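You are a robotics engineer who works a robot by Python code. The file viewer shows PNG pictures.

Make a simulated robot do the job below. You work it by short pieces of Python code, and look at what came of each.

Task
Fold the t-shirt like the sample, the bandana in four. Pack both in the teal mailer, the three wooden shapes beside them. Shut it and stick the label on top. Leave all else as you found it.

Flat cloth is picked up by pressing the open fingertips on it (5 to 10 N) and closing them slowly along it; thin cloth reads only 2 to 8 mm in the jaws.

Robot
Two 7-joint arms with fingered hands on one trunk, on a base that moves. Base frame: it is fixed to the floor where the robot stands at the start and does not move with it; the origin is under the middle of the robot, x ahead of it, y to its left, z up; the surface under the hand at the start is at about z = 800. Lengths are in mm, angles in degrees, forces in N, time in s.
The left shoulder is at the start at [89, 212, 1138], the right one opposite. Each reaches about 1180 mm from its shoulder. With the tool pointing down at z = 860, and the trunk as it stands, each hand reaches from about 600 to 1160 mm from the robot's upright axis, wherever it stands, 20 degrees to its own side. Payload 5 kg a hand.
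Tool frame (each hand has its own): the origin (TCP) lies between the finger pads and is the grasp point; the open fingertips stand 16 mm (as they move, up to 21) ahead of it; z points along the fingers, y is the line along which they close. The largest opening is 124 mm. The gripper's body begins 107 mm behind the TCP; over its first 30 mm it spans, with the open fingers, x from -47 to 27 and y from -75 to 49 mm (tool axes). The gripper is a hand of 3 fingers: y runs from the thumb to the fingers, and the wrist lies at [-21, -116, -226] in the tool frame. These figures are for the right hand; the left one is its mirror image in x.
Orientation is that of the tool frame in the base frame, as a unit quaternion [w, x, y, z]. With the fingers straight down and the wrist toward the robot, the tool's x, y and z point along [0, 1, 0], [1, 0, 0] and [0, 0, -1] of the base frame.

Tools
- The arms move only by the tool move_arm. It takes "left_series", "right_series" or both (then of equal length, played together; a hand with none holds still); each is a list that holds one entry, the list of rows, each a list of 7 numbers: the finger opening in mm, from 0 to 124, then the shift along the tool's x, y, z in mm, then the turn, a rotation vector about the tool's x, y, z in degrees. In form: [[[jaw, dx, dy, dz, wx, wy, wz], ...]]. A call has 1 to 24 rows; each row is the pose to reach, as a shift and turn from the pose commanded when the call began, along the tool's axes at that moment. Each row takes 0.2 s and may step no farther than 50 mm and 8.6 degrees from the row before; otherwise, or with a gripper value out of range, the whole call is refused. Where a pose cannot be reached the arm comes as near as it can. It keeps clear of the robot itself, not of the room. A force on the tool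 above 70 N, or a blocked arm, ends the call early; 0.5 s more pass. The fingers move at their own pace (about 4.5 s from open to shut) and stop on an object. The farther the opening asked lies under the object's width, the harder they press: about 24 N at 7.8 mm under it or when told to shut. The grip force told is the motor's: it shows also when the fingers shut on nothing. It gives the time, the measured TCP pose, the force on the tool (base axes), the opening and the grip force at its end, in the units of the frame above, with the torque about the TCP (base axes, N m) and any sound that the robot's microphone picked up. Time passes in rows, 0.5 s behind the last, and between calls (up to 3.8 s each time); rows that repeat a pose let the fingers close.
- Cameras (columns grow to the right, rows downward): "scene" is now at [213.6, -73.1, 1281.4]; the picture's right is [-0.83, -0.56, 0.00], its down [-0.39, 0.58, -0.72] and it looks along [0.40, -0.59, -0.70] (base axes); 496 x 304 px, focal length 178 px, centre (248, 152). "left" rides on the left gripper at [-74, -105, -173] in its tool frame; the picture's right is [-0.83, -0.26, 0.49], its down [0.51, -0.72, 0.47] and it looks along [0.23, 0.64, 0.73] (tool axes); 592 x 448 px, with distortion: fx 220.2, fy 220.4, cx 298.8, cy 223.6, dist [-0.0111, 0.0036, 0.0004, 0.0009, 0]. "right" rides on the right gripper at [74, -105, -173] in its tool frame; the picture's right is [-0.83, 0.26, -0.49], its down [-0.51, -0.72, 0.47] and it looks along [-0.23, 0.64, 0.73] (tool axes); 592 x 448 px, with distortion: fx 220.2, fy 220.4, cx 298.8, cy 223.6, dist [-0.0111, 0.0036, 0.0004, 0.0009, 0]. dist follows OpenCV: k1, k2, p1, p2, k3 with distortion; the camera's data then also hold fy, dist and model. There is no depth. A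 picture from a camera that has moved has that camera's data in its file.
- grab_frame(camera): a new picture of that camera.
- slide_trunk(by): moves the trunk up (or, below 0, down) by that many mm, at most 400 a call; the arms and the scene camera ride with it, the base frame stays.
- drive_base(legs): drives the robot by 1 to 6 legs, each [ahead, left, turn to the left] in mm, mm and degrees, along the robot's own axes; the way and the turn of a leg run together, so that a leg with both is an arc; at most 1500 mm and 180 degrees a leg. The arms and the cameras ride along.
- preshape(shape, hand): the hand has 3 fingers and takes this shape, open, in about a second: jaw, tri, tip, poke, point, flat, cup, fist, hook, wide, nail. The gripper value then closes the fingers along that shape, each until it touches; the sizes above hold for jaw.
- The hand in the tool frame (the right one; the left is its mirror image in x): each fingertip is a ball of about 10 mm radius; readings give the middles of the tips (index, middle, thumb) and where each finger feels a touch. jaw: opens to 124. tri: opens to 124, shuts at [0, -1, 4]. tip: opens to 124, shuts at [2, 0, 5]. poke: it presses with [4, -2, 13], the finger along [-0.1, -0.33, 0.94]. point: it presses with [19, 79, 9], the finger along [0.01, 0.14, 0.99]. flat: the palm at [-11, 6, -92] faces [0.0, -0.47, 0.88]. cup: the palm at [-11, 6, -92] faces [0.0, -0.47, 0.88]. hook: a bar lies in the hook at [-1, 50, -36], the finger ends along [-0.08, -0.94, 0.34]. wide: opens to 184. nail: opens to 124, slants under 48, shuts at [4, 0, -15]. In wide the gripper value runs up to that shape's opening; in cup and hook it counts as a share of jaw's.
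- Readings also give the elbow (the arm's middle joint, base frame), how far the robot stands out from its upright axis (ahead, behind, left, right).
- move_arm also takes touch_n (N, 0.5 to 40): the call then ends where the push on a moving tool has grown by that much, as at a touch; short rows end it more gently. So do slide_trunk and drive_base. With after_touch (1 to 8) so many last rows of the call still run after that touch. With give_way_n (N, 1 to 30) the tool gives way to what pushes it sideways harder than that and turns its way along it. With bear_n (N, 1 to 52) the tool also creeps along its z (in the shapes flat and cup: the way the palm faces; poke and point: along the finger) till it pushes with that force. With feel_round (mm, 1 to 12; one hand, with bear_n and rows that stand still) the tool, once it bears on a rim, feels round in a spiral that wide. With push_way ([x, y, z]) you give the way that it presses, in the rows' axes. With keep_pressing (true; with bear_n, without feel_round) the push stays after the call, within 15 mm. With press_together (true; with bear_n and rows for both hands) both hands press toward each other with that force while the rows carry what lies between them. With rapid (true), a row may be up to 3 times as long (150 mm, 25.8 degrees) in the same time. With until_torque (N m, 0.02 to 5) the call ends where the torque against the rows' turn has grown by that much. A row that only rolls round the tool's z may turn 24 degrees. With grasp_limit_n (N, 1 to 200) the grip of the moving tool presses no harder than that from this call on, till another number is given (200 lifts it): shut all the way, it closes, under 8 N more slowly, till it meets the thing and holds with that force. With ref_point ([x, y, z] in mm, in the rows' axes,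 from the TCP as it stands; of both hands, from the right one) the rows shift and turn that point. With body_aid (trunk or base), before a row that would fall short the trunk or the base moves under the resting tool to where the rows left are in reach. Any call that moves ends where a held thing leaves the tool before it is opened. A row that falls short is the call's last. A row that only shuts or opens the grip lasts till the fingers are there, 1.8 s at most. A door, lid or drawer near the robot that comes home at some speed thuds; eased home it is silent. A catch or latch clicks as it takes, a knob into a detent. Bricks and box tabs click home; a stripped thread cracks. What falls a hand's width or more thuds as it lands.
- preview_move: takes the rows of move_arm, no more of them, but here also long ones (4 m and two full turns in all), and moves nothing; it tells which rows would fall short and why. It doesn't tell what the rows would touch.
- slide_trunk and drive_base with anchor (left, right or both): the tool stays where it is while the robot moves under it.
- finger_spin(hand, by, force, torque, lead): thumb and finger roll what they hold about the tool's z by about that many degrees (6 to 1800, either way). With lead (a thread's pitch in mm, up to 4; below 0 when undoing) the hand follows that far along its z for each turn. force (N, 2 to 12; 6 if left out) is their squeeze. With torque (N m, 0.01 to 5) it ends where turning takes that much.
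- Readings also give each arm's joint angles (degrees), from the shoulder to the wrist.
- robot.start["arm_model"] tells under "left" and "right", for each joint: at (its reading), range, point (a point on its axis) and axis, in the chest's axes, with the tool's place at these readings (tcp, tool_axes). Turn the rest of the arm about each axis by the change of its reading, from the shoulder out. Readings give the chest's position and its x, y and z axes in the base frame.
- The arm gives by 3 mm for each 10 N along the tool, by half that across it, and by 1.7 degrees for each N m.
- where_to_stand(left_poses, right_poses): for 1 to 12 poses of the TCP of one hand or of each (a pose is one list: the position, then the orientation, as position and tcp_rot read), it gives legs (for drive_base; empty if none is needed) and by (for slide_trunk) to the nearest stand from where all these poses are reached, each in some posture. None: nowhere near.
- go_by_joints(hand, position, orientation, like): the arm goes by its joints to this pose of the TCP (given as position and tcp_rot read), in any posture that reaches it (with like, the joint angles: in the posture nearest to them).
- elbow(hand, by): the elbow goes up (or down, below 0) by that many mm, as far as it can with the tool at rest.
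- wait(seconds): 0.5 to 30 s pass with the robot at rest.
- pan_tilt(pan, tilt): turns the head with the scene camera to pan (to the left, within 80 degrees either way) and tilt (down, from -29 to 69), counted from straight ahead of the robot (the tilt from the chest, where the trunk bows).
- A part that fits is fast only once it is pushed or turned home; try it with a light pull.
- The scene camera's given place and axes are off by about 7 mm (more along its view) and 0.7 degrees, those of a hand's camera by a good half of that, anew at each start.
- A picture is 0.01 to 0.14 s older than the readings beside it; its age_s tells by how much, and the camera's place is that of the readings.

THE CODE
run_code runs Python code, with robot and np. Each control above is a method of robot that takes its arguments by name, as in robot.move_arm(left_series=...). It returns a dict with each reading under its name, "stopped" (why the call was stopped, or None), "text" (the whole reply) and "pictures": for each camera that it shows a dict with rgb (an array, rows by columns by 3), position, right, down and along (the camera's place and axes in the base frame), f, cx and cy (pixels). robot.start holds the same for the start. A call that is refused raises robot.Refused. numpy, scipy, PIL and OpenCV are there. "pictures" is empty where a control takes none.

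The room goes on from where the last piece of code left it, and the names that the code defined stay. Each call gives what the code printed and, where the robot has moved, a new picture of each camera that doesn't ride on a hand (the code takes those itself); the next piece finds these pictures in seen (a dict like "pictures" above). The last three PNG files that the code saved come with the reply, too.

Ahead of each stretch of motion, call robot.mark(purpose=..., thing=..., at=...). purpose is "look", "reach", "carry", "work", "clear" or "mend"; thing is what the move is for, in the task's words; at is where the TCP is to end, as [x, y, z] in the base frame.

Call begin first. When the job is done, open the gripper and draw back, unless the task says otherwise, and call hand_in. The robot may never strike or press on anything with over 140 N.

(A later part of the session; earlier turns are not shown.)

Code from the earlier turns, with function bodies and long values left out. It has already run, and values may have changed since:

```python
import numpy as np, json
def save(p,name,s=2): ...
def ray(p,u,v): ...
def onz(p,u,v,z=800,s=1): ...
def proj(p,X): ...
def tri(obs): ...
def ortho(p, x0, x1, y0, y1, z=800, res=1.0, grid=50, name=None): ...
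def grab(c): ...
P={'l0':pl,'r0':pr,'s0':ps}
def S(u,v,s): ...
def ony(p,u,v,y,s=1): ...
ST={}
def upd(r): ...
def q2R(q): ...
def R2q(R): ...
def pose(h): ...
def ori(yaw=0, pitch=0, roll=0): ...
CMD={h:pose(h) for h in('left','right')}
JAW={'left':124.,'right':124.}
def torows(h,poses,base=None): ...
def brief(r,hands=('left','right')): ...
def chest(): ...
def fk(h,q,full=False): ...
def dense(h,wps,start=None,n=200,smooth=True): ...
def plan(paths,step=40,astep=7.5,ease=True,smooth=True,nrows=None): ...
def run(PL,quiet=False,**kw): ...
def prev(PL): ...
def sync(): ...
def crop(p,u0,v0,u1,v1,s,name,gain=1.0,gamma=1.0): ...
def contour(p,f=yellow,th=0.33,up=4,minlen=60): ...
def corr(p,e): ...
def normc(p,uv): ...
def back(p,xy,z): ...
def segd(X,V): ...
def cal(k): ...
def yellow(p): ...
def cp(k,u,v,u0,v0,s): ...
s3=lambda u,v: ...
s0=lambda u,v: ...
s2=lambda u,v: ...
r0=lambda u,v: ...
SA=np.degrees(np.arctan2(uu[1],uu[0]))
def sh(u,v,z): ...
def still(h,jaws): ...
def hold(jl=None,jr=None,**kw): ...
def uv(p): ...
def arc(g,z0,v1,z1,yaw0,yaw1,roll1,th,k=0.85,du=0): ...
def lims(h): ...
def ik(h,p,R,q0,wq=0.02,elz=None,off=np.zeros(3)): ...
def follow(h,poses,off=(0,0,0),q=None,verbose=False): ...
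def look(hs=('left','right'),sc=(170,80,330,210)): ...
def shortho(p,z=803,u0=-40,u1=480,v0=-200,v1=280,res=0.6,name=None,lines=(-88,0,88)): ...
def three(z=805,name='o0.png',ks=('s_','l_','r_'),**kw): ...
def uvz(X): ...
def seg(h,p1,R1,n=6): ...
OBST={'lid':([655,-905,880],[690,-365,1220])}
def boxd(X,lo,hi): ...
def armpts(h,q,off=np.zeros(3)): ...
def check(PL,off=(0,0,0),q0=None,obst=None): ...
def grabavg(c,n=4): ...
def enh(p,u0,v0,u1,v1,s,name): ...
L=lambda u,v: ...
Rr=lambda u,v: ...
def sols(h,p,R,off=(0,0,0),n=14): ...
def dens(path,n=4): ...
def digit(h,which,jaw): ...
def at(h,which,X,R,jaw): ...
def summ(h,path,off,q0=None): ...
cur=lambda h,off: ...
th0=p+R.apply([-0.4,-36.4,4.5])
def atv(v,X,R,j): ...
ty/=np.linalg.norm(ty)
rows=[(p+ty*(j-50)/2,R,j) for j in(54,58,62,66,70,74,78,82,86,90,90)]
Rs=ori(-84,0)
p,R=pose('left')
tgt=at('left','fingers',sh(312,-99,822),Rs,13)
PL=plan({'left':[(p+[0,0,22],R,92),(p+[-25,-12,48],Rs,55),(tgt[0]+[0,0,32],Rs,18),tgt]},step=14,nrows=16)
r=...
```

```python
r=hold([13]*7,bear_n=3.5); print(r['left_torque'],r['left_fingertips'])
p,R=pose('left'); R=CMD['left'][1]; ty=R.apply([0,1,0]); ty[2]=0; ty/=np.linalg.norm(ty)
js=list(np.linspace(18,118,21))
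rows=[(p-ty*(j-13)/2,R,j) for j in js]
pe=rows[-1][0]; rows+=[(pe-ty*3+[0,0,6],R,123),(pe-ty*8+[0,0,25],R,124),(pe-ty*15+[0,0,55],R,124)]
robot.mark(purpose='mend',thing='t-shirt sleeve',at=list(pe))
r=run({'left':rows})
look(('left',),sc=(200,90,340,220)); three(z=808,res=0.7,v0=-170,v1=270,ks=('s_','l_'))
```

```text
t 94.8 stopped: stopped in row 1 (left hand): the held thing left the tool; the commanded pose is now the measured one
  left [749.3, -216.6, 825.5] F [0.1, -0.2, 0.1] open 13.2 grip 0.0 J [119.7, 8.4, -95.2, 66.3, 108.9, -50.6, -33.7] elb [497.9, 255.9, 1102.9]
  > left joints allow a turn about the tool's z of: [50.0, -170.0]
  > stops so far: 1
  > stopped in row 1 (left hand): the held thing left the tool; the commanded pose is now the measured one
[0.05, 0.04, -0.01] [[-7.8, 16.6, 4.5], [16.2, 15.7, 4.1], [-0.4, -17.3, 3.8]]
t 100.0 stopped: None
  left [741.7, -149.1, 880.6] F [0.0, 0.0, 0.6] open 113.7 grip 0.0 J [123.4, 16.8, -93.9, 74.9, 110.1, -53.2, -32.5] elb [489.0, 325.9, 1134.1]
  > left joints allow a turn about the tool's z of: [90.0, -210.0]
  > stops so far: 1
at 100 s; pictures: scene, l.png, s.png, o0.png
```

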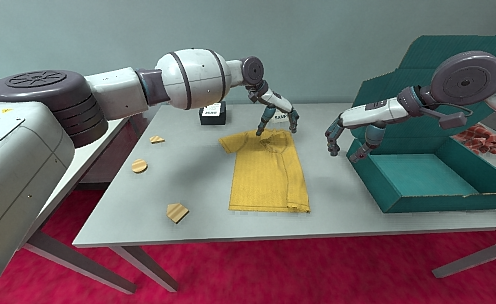

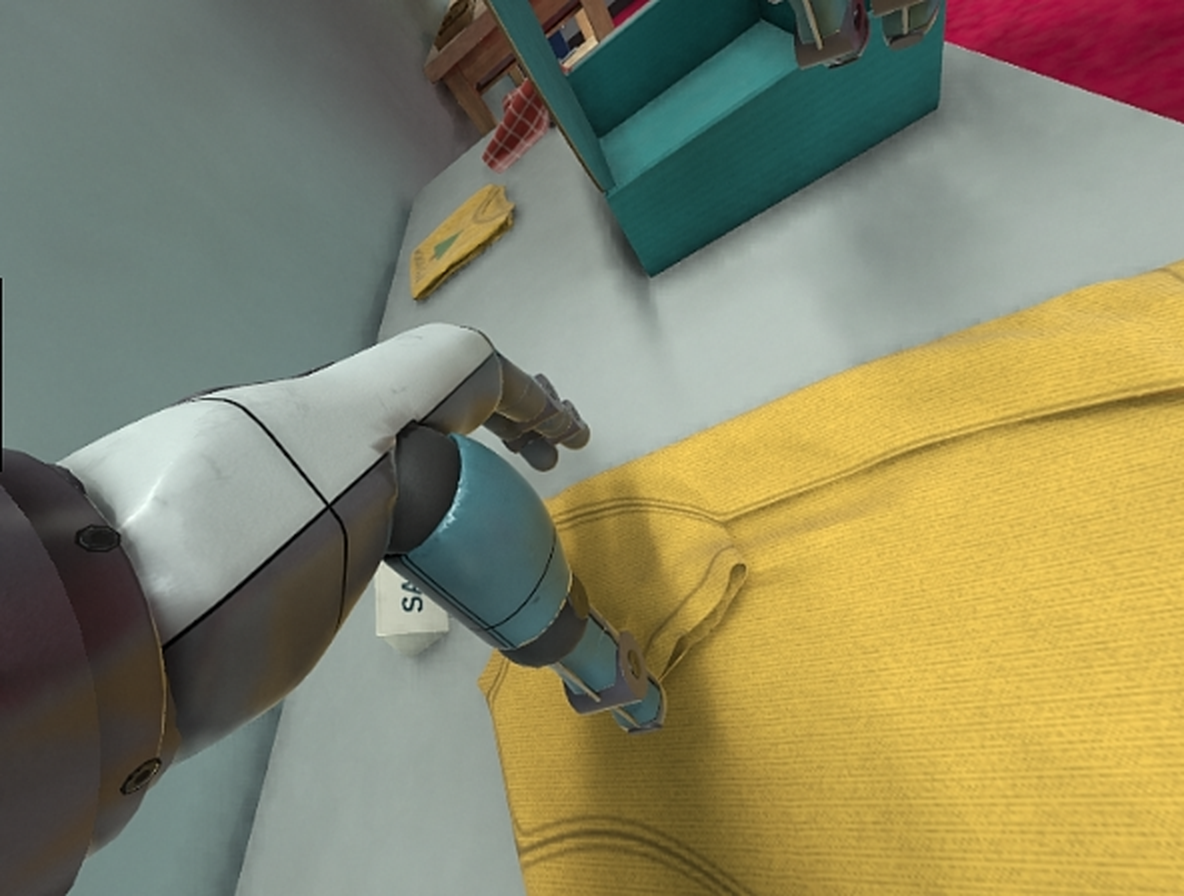

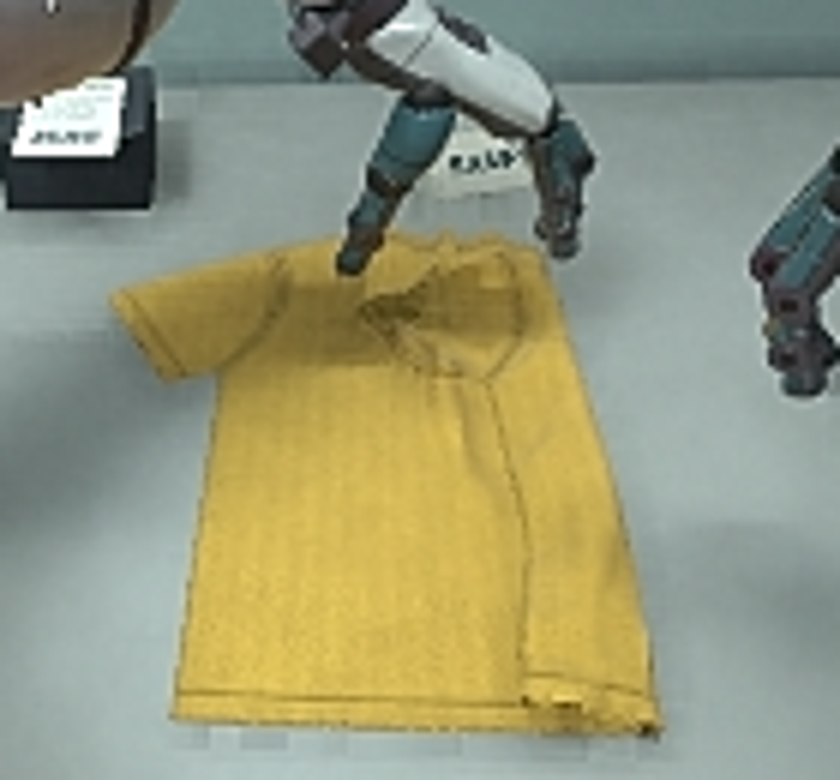

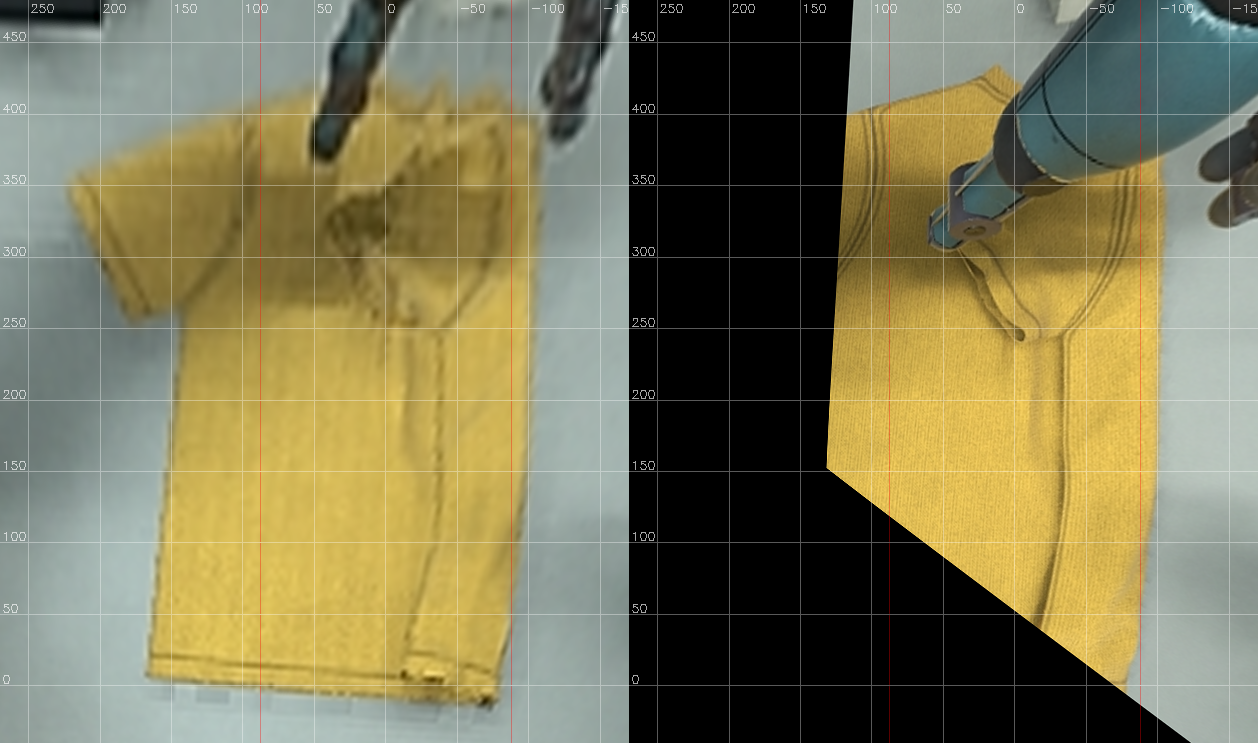

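```python
def press(hs,jaw,n=7,f=4,**kw):
    for _ in range(2):
        a={}
        r=hold([jaw]*n if 'left' in hs else None,[jaw]*n if 'right' in hs else None,bear_n=f,**kw)
        if not r['stopped']: break
    return r
Rs=ori(-90,2)
tgt=at('left','fingers',sh(388,-84,822),Rs,76)
robot.mark(purpose='mend',thing='t-shirt collar',at=list(tgt[0]))
PL=plan({'left':[(tgt[0]+[-20,0,40],Rs,78),tgt]},step=14,nrows=12)
r=prev(PL)
if check(PL) and 'every row is in reach' in r['text']:
    r=run(PL)
    r=press(['left'],76,8,4); print(r['left_torque'],r['left_fingertips'])
    if not r['stopped'] and r['left_wrist_force'][2]>1.5:
        p,R=pose('left'); R=CMD['left'][1]; ty=R.apply([0,1,0]); ty[2]=0; ty/=np.linalg.norm(ty)
        rows=[(p-ty*(j-76)/2+[0,0,-1],R,j) for j in(80,84,88,92,96,100,104,108)]
        pe=rows[-1][0]; rows+=[(pe-ty*2+[0,0,6],R,112),(pe-ty*6+[-5,0,25],R,112),(pe-ty*25+[-25,0,55],R,112),(pe-ty*55+[-50,0,75],R,106),(pe-ty*85+[-70,0,85],R,100)]
        r=run({'left':rows})
    look(('left',),sc=(200,90,340,220)); three(z=806,res=0.7,v0=-170,v1=270,ks=('s_','l_'))
```

```text
12 rows: every row is in reach
left fingertips at the last pose, as now bent (base frame): [[818.0, -243.0, 823.0], [843.0, -242.0, 822.0], [827.0, -100.0, 820.0]]
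left ik err 0.0 margin 26.7 table (91, 13, 11) {'lid': (174, 13, 0), 'box': (248, 13, 1)} q [116.6   3.7 -88.5  45.2 116.6 -61.8 -57.7] elbow [ 496.6  217.3 1081.6]
t 103.0 stopped: None
  left [827.6, -172.1, 824.2] F [0.1, -0.1, 0.2] open 76.2 grip 0.1 J [115.9, 3.8, -87.0, 45.2, 115.2, -62.2, -57.3] elb [496.0, 218.0, 1077.0]
  > left joints allow a turn about the tool's z of: [20.0, -170.0]
  > stops so far: 1
t 104.8 stopped: None
  left [827.4, -172.8, 814.4] F [0.3, -0.2, 3.5] open 75.9 grip 0.0 J [115.2, 3.5, -86.9, 44.6, 114.8, -61.9, -57.8] elb [495.0, 214.9, 1071.0]
  > left joints allow a turn about the tool's z of: [20.0, -170.0]
  > stops so far: 1
[0.23, 0.03, -0.02] [[-7.9, 47.0, 4.7], [15.1, 47.4, 5.7], [-0.5, -48.5, 3.6]]
t 108.5 stopped: None
  left [757.6, -70.8, 896.9] F [0.1, -0.2, 0.4] open 100.0 grip 0.0 J [120.5, 23.0, -87.4, 74.2, 113.8, -61.1, -45.3] elb [474.9, 375.8, 1115.0]
  > left joints allow a turn about the tool's z of: [120.0, -220.0]
  > stops so far: 1
at 109 s; pictures: scene, l.png, s.png, o0.png
```

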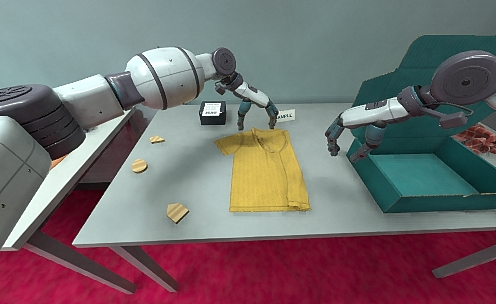

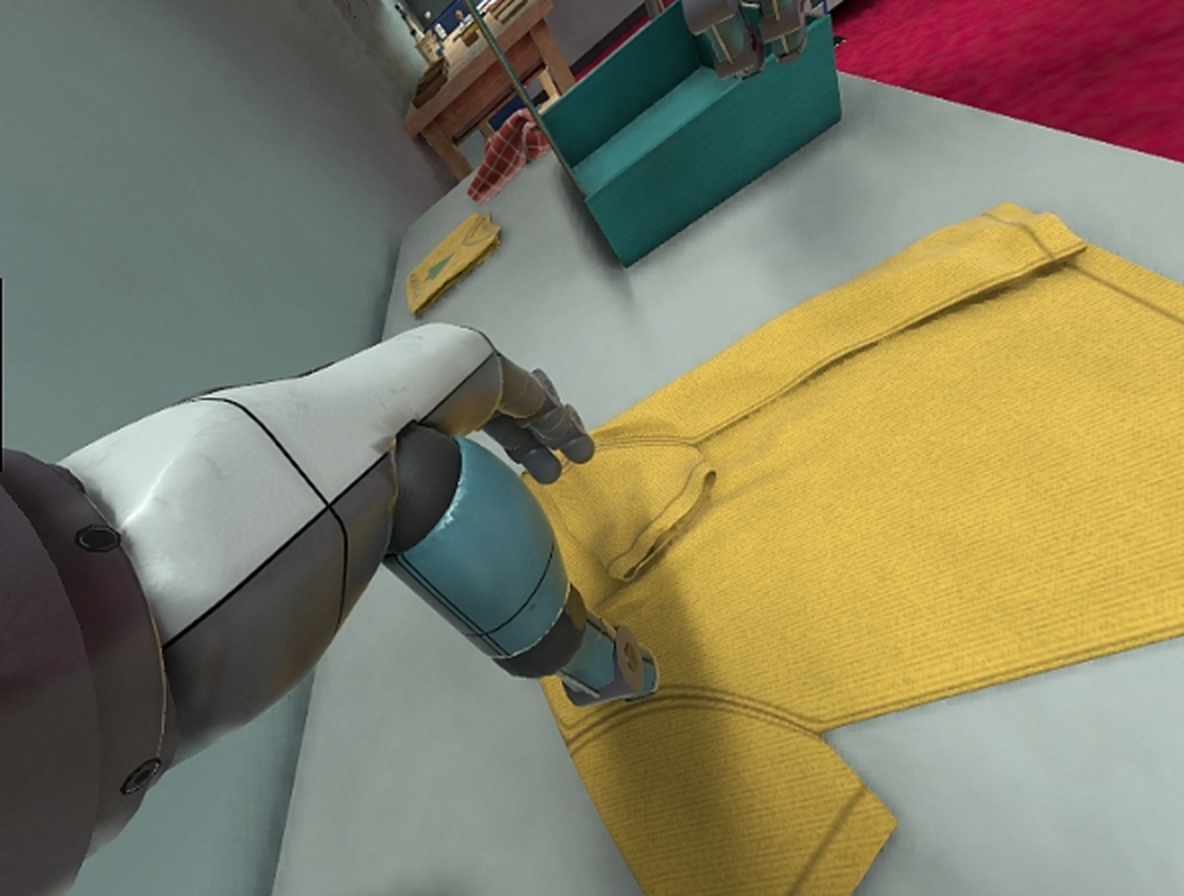

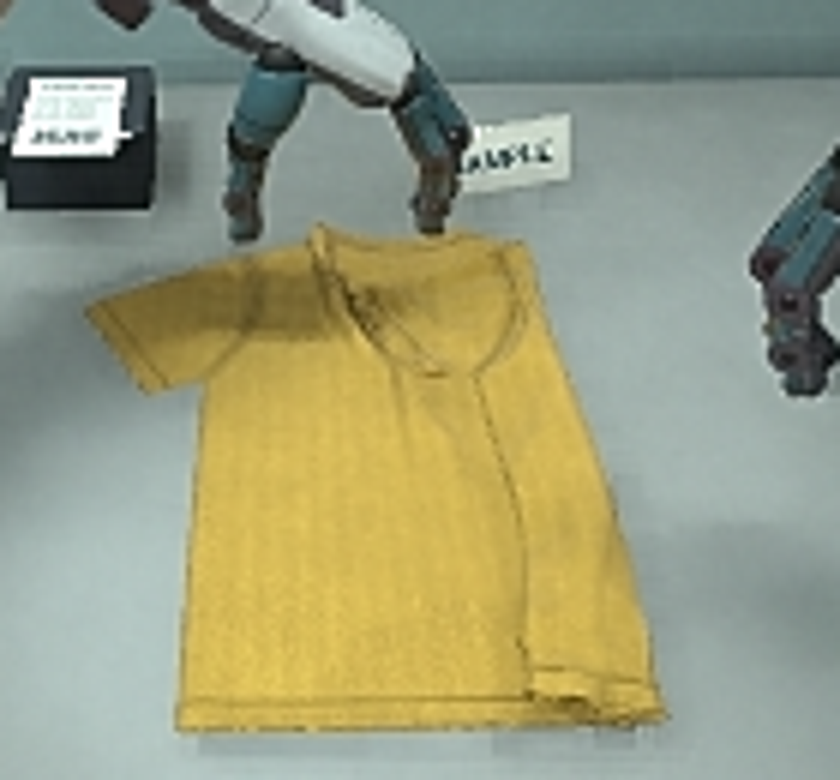

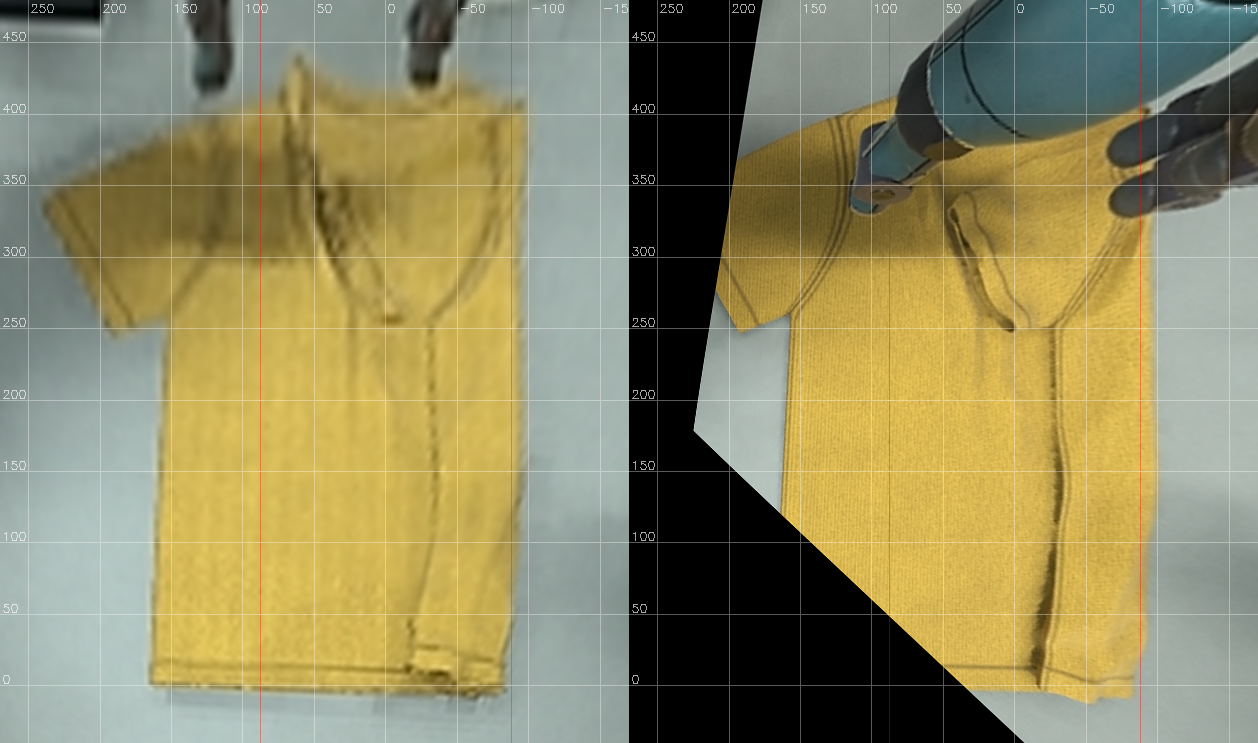

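```python
gR0=sh(22,137,875); RR=ori(88,3)
Rf=[(gR0,RR),(sh(22,137,815),RR),(sh(22,90,868),ori(88,18)),(sh(22,28,825),ori(88,38))]
for seed in([100,50,-70,110,110,-60,-50],[120,45,-90,110,120,-50,-50]):
    q,e1,e2=ik('right',gR0,RR,seed); print(q,e1,fk('right',q,True)[2][3],summ('right',dens(Rf),(0,0,0),q))
    q0=np.array(ST['right_joint angles'])
    for t in np.linspace(0,1,7):
        qq=q0+(q-q0)*t; X,rad=armpts('right',qq); print('   ',fk('right',qq)[0],[round(float((boxd(X,a,b)-rad).min())) for a,b in OBST.values()])
print(summ('right',dens([pose('right')]+Rf),(0,0,0)))
```

```text
[103.4  47.7 -72.9 126.6  89.1 -60.4 -13.7] 0.003939016412538103 [ 348.6 -531.6 1027.7] ([0, 17, 65, -23], array([ 67.9,  66.5, -52.4, 120.1, 136.6, -42. , -77.9]))
    [ 519.2 -291.4  959.1] [115, 185]
    [ 501.6 -345.2  935.6] [107, 133]
    [ 492.4 -338.4  901. ] [115, 103]
    [ 497.7 -273.1  874. ] [129, 96]
    [ 504.  -170.2  867.8] [122, 57]
    [494.6 -63.1 875. ] [150, 47]
    [472.1  11.6 875. ] [152, 60]
[123.3  49.  -95.7 126.6  95.5 -46.2 -14.5] 0.00488615773842219 [ 359.6 -538.6 1132.3] ([0, 16, 69, -6], array([ 85.6,  69.9, -73.8, 120.1, 148.2, -37.2, -87.7]))
    [ 519.2 -291.4  959.1] [115, 185]
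    [ 505.5 -337.1  937.6] [106, 137]
    [ 502.6 -315.8  907.1] [111, 109]
    [ 511.2 -233.2  888.8] [130, 92]
    [ 511.3 -120.5  890.1] [120, 68]
    [491.3 -23.9 891.8] [147, 87]
    [472.1  11.6 875. ] [148, 159]
([6, 0, 75, 22], array([ -66. ,  110.1,   73.9,  120.5,  164. ,  -32.8, -101.1]))
at 109 s; pictures: none, as the robot has not moved
```

```python
Rf=[(gR0,RR),(sh(22,137,815),RR),(sh(22,90,868),ori(88,15)),(sh(22,28,828),ori(88,30))]
for ez in(1180,1240,1300):
    q,e1,e2=ik('right',gR0,RR,[123,49,-95,126,95,-46,-14],elz=ez); print(ez,q,round(e1,2),fk('right',q,True)[2][3],summ('right',dens(Rf),(0,0,0),q))
    q0=np.array(ST['right_joint angles'])
    print([ (fk('right',q0+(q-q0)*t)[0].round().tolist()) for t in (0.25,0.5,0.75)], min(round(float((boxd(armpts('right',q0+(q-q0)*t)[0],a,b)-armpts('right',q)[1]).min())) for a,b in OBST.values() for t in np.linspace(0,1,9)))
Ept=np.array([295,219.]); nrm=np.array([-0.49,0.87]); gl=Ept-nrm*(5+23.5)
RL=ori(-60.6+SA,3)
Lf=[(sh(*gl,850),RL),(sh(*gl,815),RL),(sh(300,80,925),ori(-90,-20)),(sh(295,-35,835),ori(-112,-45))]
print(gl,summ('left',dens([pose('left')]+Lf),(0,0,0)))
```

```text
1180 [ 132.1   47.9 -105.8  126.6   99.1  -39.9  -15.6] 0.0 [ 362.9 -532.7 1179.2] ([0, 17, 81, 30], array([102.2,  70.1, -88.9, 122.5, 139.9, -34.2, -77.1]))
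[[504.0, -328.0, 923.0], [516.0, -211.0, 896.0], [500.0, -40.0, 902.0]] 70
1240 [ 142.4   45.  -117.9  126.6  104.9  -31.8  -18.5] 0.0 [ 365.6 -517.  1238.2] ([0, 17, 81, 37], array([109.1,  70. , -96.8, 122.5, 144.1, -32.7, -80.6]))
[[507.0, -318.0, 924.0], [520.0, -178.0, 906.0], [491.0, -2.0, 915.0]] 70
1300 [ 151.5   40.6 -128.9  126.6  114.   -23.7  -24.7] 0.0 [ 366.5 -491.  1296.9] ([0, 13, 81, 42], array([ 114.8,   69.6, -103.5,  122.5,  147.9,  -31.5,  -84. ]))
[[508.0, -305.0, 926.0], [519.0, -139.0, 920.0], [474.0, 42.0, 928.0]] 67
[309.  194.2] ([0, 14, 58, 61], array([ 127.3,   -9.1, -107. ,   53.4,   97.4,  -83.3,  -50.4]))
at 109 s; pictures: none, as the robot has not moved
```

```python
robot.mark(purpose='reach',thing='t-shirt',at=list(sh(*gl,815)))
PL=plan({'left':[(sh(gl[0],150,890),ori(-70,3),60),(sh(*gl,845),RL,27)]},step=20,nrows=12)
r=prev(PL)
if check(PL) and 'every row is in reach' in r['text']:
    r=run(PL)
    robot.mark(purpose='reach',thing='t-shirt',at=list(sh(22,137,815)))
    q,e1,e2=ik('right',gR0,RR,[142,45,-118,126,105,-32,-18],elz=1240)
    r=upd(robot.go_by_joints(hand='right',position=[float(a) for a in gR0],orientation=R2q(RR),like=[float(a) for a in q])); brief(r); CMD['right']=pose('right')
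    look(sc=(200,90,340,220)); three(z=802,res=0.6,v0=-20,v1=280,ks=('l_','r_'))
```

```text
12 rows: every row is in reach
left fingertips at the last pose, as now bent (base frame): [[780.0, 4.0, 841.0], [802.0, 15.0, 840.0], [732.0, 113.0, 835.0]]
left ik err 0.0 margin 47.0 table (111, 13, 11) {'lid': (264, 13, 0), 'box': (339, 13, 0)} q [120.9  39.4 -94.9  89.5  98.8 -44.5 -16.9] elbow [ 413.3  498.2 1116.4]
t 111.8 stopped: None
  left [760.3, 60.8, 842.6] F [0.0, -0.3, 0.2] open 25.5 grip 0.1 J [120.7, 39.5, -95.1, 89.3, 99.4, -44.2, -17.1] elb [413.1, 499.1, 1115.7]
  > left joints allow a turn about the tool's z of: [150.0, -180.0]
  > stops so far: 1
t 121.6 stopped: None
  left [760.2, 60.7, 842.2] F [0.0, -0.5, 0.2] open 25.5 grip 0.1 J [120.9, 39.4, -95.3, 89.3, 99.6, -44.2, -17.1] elb [413.1, 499.1, 1115.7]
  right [472.2, 11.6, 874.5] F [-0.1, 0.3, 0.2] open 27.4 grip 0.0 J [138.0, 46.5, -112.8, 126.5, 102.4, -35.2, -17.4] elb [365.0, -525.0, 1212.0]
  > stops so far: 1
at 122 s; pictures: scene, r.png, s.png, o0.png
```

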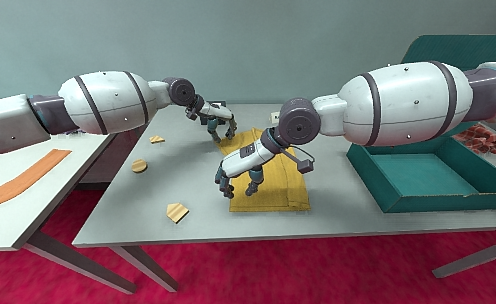

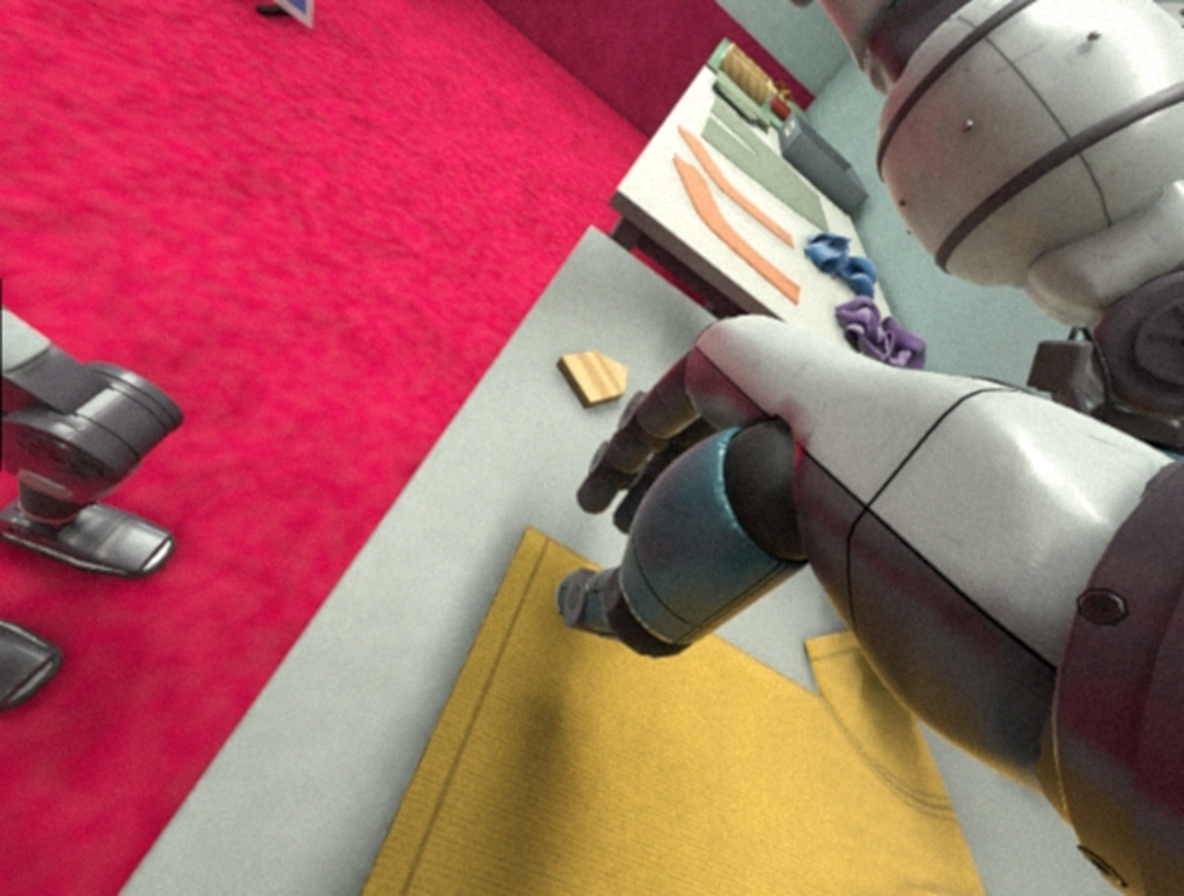

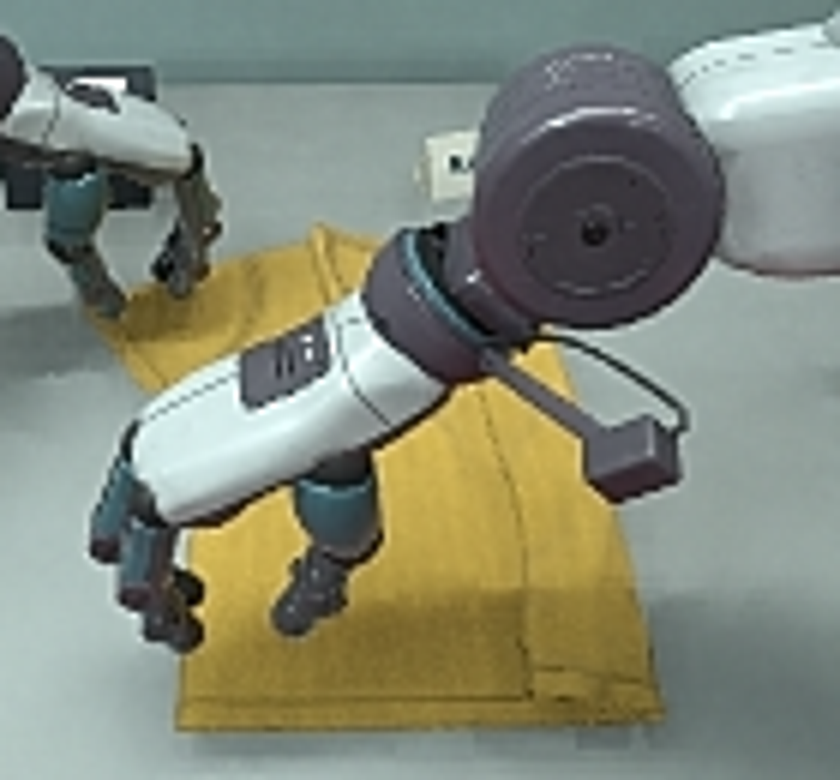

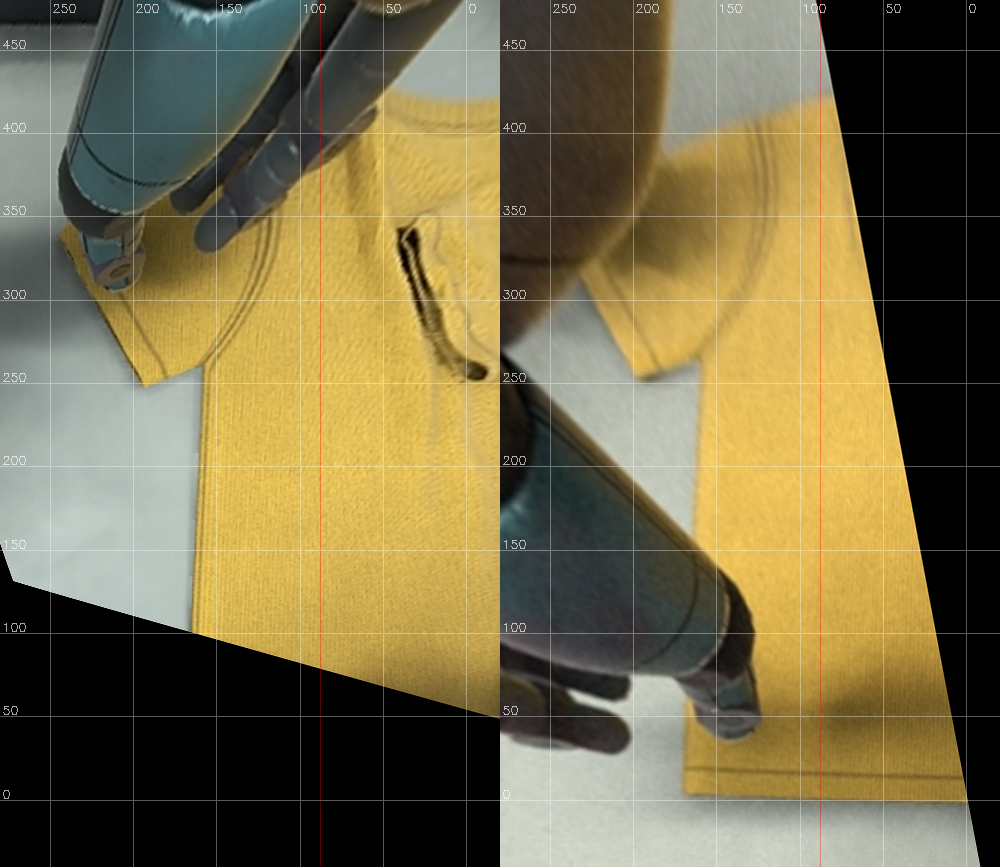

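```python
JAW['left']=26; JAW['right']=27
PL=plan({'left':[(sh(307.6,196.4,824),RL,26)],'right':[(sh(24,140.5,826),RR,27)]},step=20)
r=run(PL)
r=hold([26]*8,[27]*8,bear_n=7); print(r['left_torque'],r['right_torque'])
if not r['stopped'] and min(r['left_wrist_force'][2],r['right_wrist_force'][2])>4:
    j=[23,19,15,11,7,3,0,0,0]
    r=hold(j,j,bear_n=7); print(r['left_fingertips'],r['right_fingertips'])
P['l_']=grab('left');P['r_']=grab('right');P['s_']=grab('scene')
crop(P['l_'],220,190,400,380,5,'l.png',1.2); crop(P['r_'],190,190,370,380,5,'r.png',1.2); three(z=804,res=0.8,v0=-130,v1=280)
```

```text
t 122.9 stopped: None
  left [758.9, 62.2, 821.8] F [0.2, -0.2, 0.3] open 25.5 grip 0.1 J [119.2, 39.4, -95.3, 89.0, 98.7, -43.1, -17.6] elb [412.1, 497.9, 1105.0]
  right [474.2, 14.9, 825.8] F [0.2, 0.1, 0.0] open 25.2 grip 0.0 J [134.5, 44.9, -115.6, 125.2, 96.9, -31.7, -15.8] elb [377.0, -516.0, 1191.0]
  > left joints allow a turn about the tool's z of: [150.0, -180.0]
  > right joints allow a turn about the tool's z of: [0.0, -180.0]
  > stops so far: 1
t 124.7 stopped: None
  left [758.6, 62.3, 814.1] F [-0.6, 0.8, 6.3] open 25.5 grip 0.0 J [118.6, 39.2, -95.4, 88.7, 98.2, -42.8, -17.6] elb [413.0, 496.9, 1100.0]
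  right [473.4, 15.2, 816.7] F [0.0, -0.8, 7.2] open 25.2 grip 0.0 J [133.8, 44.5, -116.0, 125.0, 94.9, -31.5, -14.7] elb [380.1, -513.0, 1187.0]
  > left joints allow a turn about the tool's z of: [150.0, -180.0]
  > right joints allow a turn about the tool's z of: [0.0, -180.0]
  > stops so far: 1
[0.24, 0.07, 0.02] [-0.22, -0.01, 0.0]
t 128.4 stopped: None
  left [758.4, 61.5, 811.3] F [0.4, 0.3, 8.0] open 3.9 grip 23.8 J [118.1, 39.4, -95.1, 88.9, 97.8, -42.2, -17.8] elb [411.9, 498.0, 1096.9]
  right [473.5, 15.7, 813.5] F [0.2, -0.9, 7.3] open 3.6 grip 23.5 J [133.2, 44.6, -115.9, 124.9, 94.9, -31.0, -15.2] elb [379.9, -514.2, 1183.0]
  > left joints allow a turn about the tool's z of: [150.0, -180.0]
  > right joints allow a turn about the tool's z of: [0.0, -180.0]
  > stops so far: 1
[[-8.2, 11.1, 4.6], [15.1, 8.0, 3.3], [-0.4, -5.3, 0.3]] [[9.0, 8.4, 3.4], [-15.9, 5.0, 2.2], [-0.4, -2.4, 0.5]]
at 129 s; pictures: scene, l.png, r.png, o0.png
```

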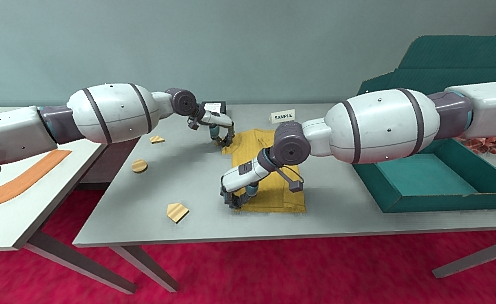

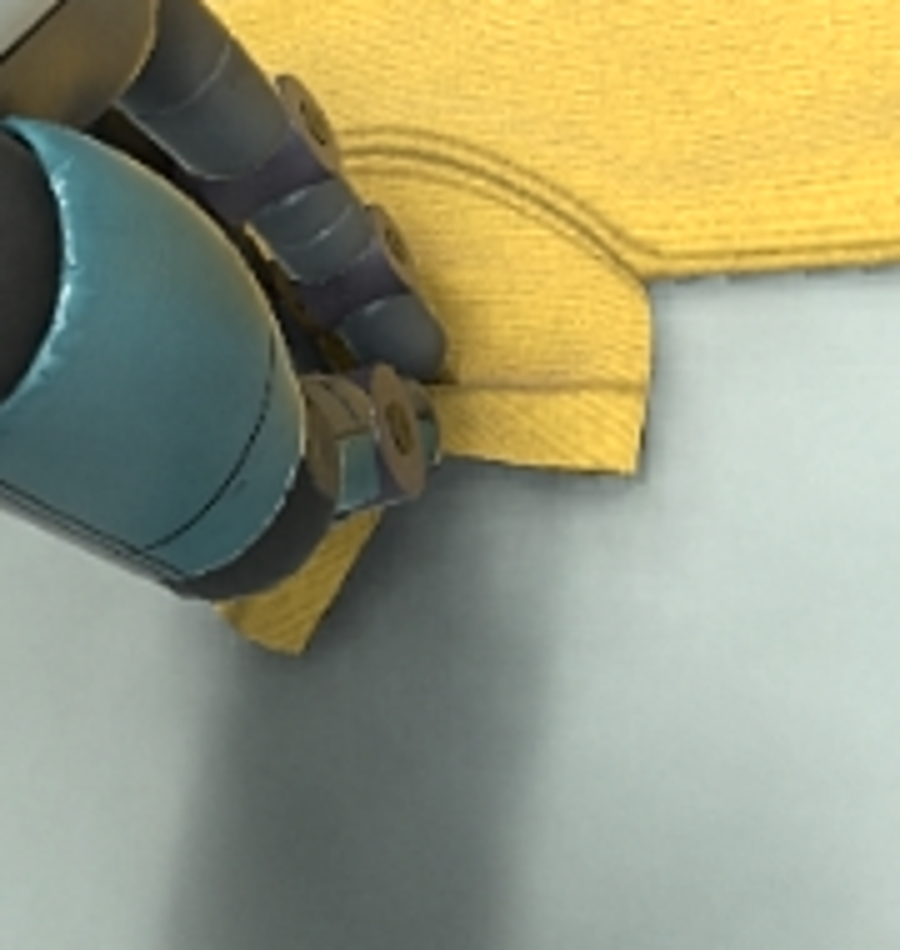

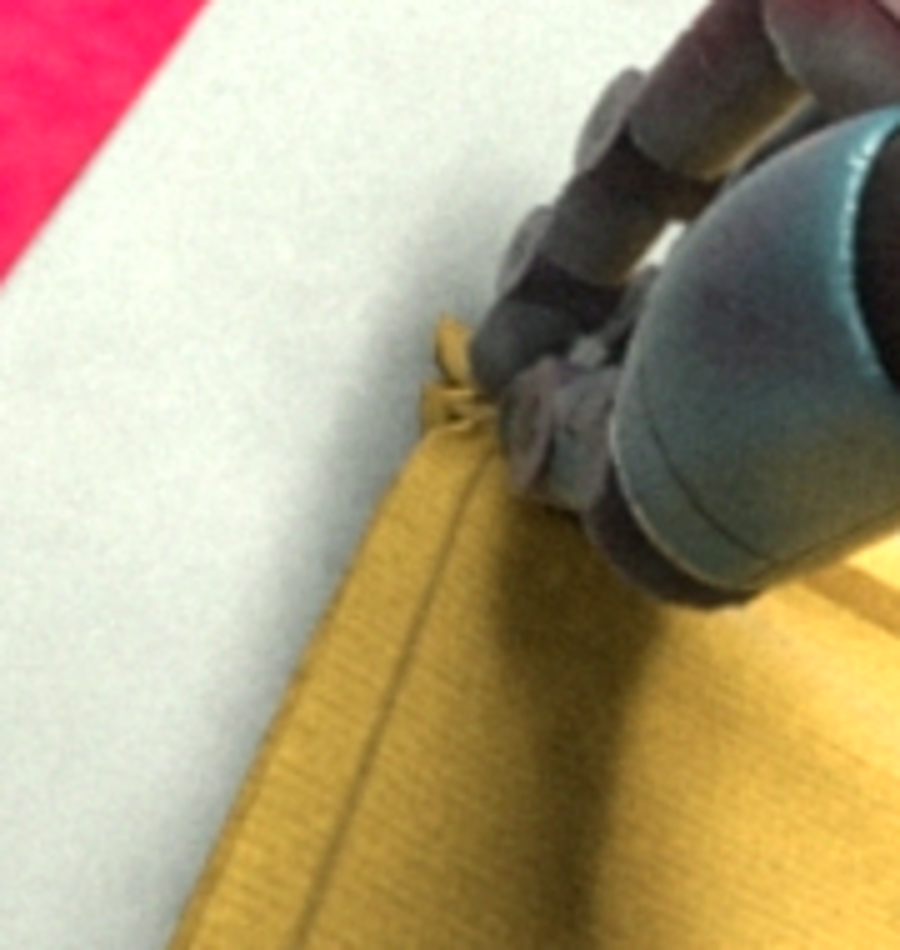

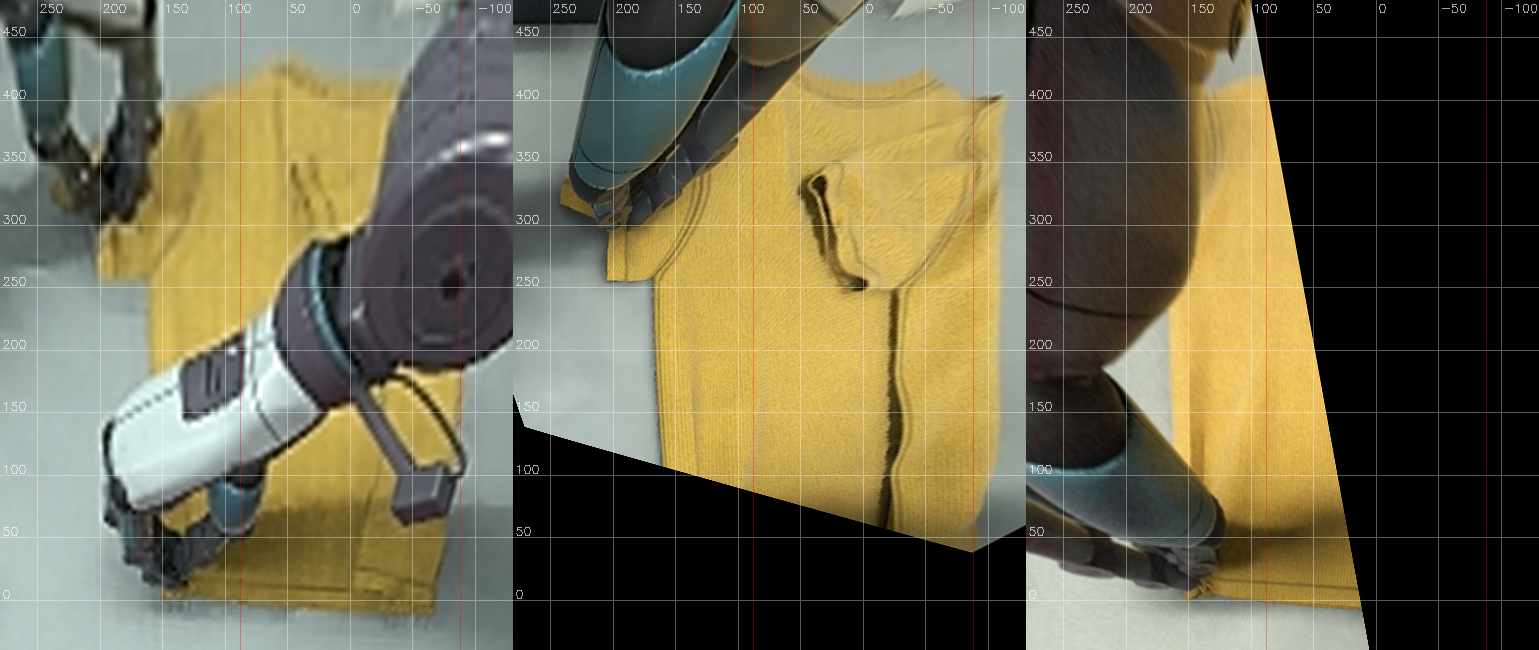

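```python
def arc2(p0,p1,yaw0,yaw1,pit0,pit1,th,k=0.8,thp=165):
    out=[]; R=np.linalg.norm((p1-p0)[:2])/2
    for t in th:
        c=(1-np.cos(np.radians(t)))/2
        out.append((p0+(p1-p0)*c+[0,0,k*R*np.sin(np.radians(t))],ori(yaw0+(yaw1-yaw0)*t/180,pit0+(pit1-pit0)*min(1,t/thp)),0))
    return out
th=np.r_[7,np.arange(16,175,10.5),180]
FL=arc2(pose('left')[0],sh(288,-22,836),-62.3,-118,3,-45,th,0.8); FR=arc2(pose('right')[0],sh(19,73,826),88,84,3,32,th,0.9)
PL={'left':FL,'right':FR}
r=prev(PL)
if check(PL) and 'every row is in reach' in r['text']:
    robot.mark(purpose='work',thing='t-shirt',at=list(FL[-1][0]))
    r=run(PL)
    look(sc=(200,90,340,220)); three(z=808,res=0.8,v0=-130,v1=200)
```

```text
18 rows: every row is in reach
left fingertips at the last pose, as now bent (base frame): [[725.0, -155.0, 824.0], [747.0, -165.0, 826.0], [737.0, -151.0, 837.0]]
right fingertips at the last pose, as now bent (base frame): [[460.0, -43.0, 824.0], [484.0, -49.0, 824.0], [469.0, -54.0, 822.0]]
left ik err 0.0 margin 16.9 table (59, 13, 17) {'lid': (72, 8, 16), 'box': (165, 13, 16)} q [ 128.1   -6.  -106.9   59.4   96.4  -82.2  -53.4] elbow [ 490.9  137.9 1164.9]
right ik err 0.0 margin 16.7 table (82, 12, 17) {'lid': (144, 6, 2), 'box': (24, 6, 17)} q [102.6  67.  -91.4 125.2 136.3 -24.6 -72. ] elbow [ 222.5 -627.  1058.3]
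t 130.4 stopped: stopped in row 6 (right hand): the held thing left the tool; the commanded pose is now the measured one
  left [753.5, 13.3, 885.9] F [-0.1, -0.4, 0.2] open 3.4 grip 23.6 J [126.3, 26.7, -95.0, 78.7, 105.3, -65.7, -30.4] elb [464.8, 405.1, 1154.1]
  right [472.1, -0.6, 837.7] F [-0.3, -0.2, 0.2] open 0.0 grip 11.1 J [129.3, 52.7, -111.3, 126.9, 103.1, -27.2, -26.6] elb [335.1, -562.0, 1155.2]
  > left joints allow a turn about the tool's z of: [110.0, -210.0]
  > right joints allow a turn about the tool's z of: [0.0, -180.0]
  > stops so far: 1
  > stopped in row 6 (right hand): the held thing left the tool; the commanded pose is now the measured one
at 132 s; pictures: scene, r.png, s.png, o0.png
```

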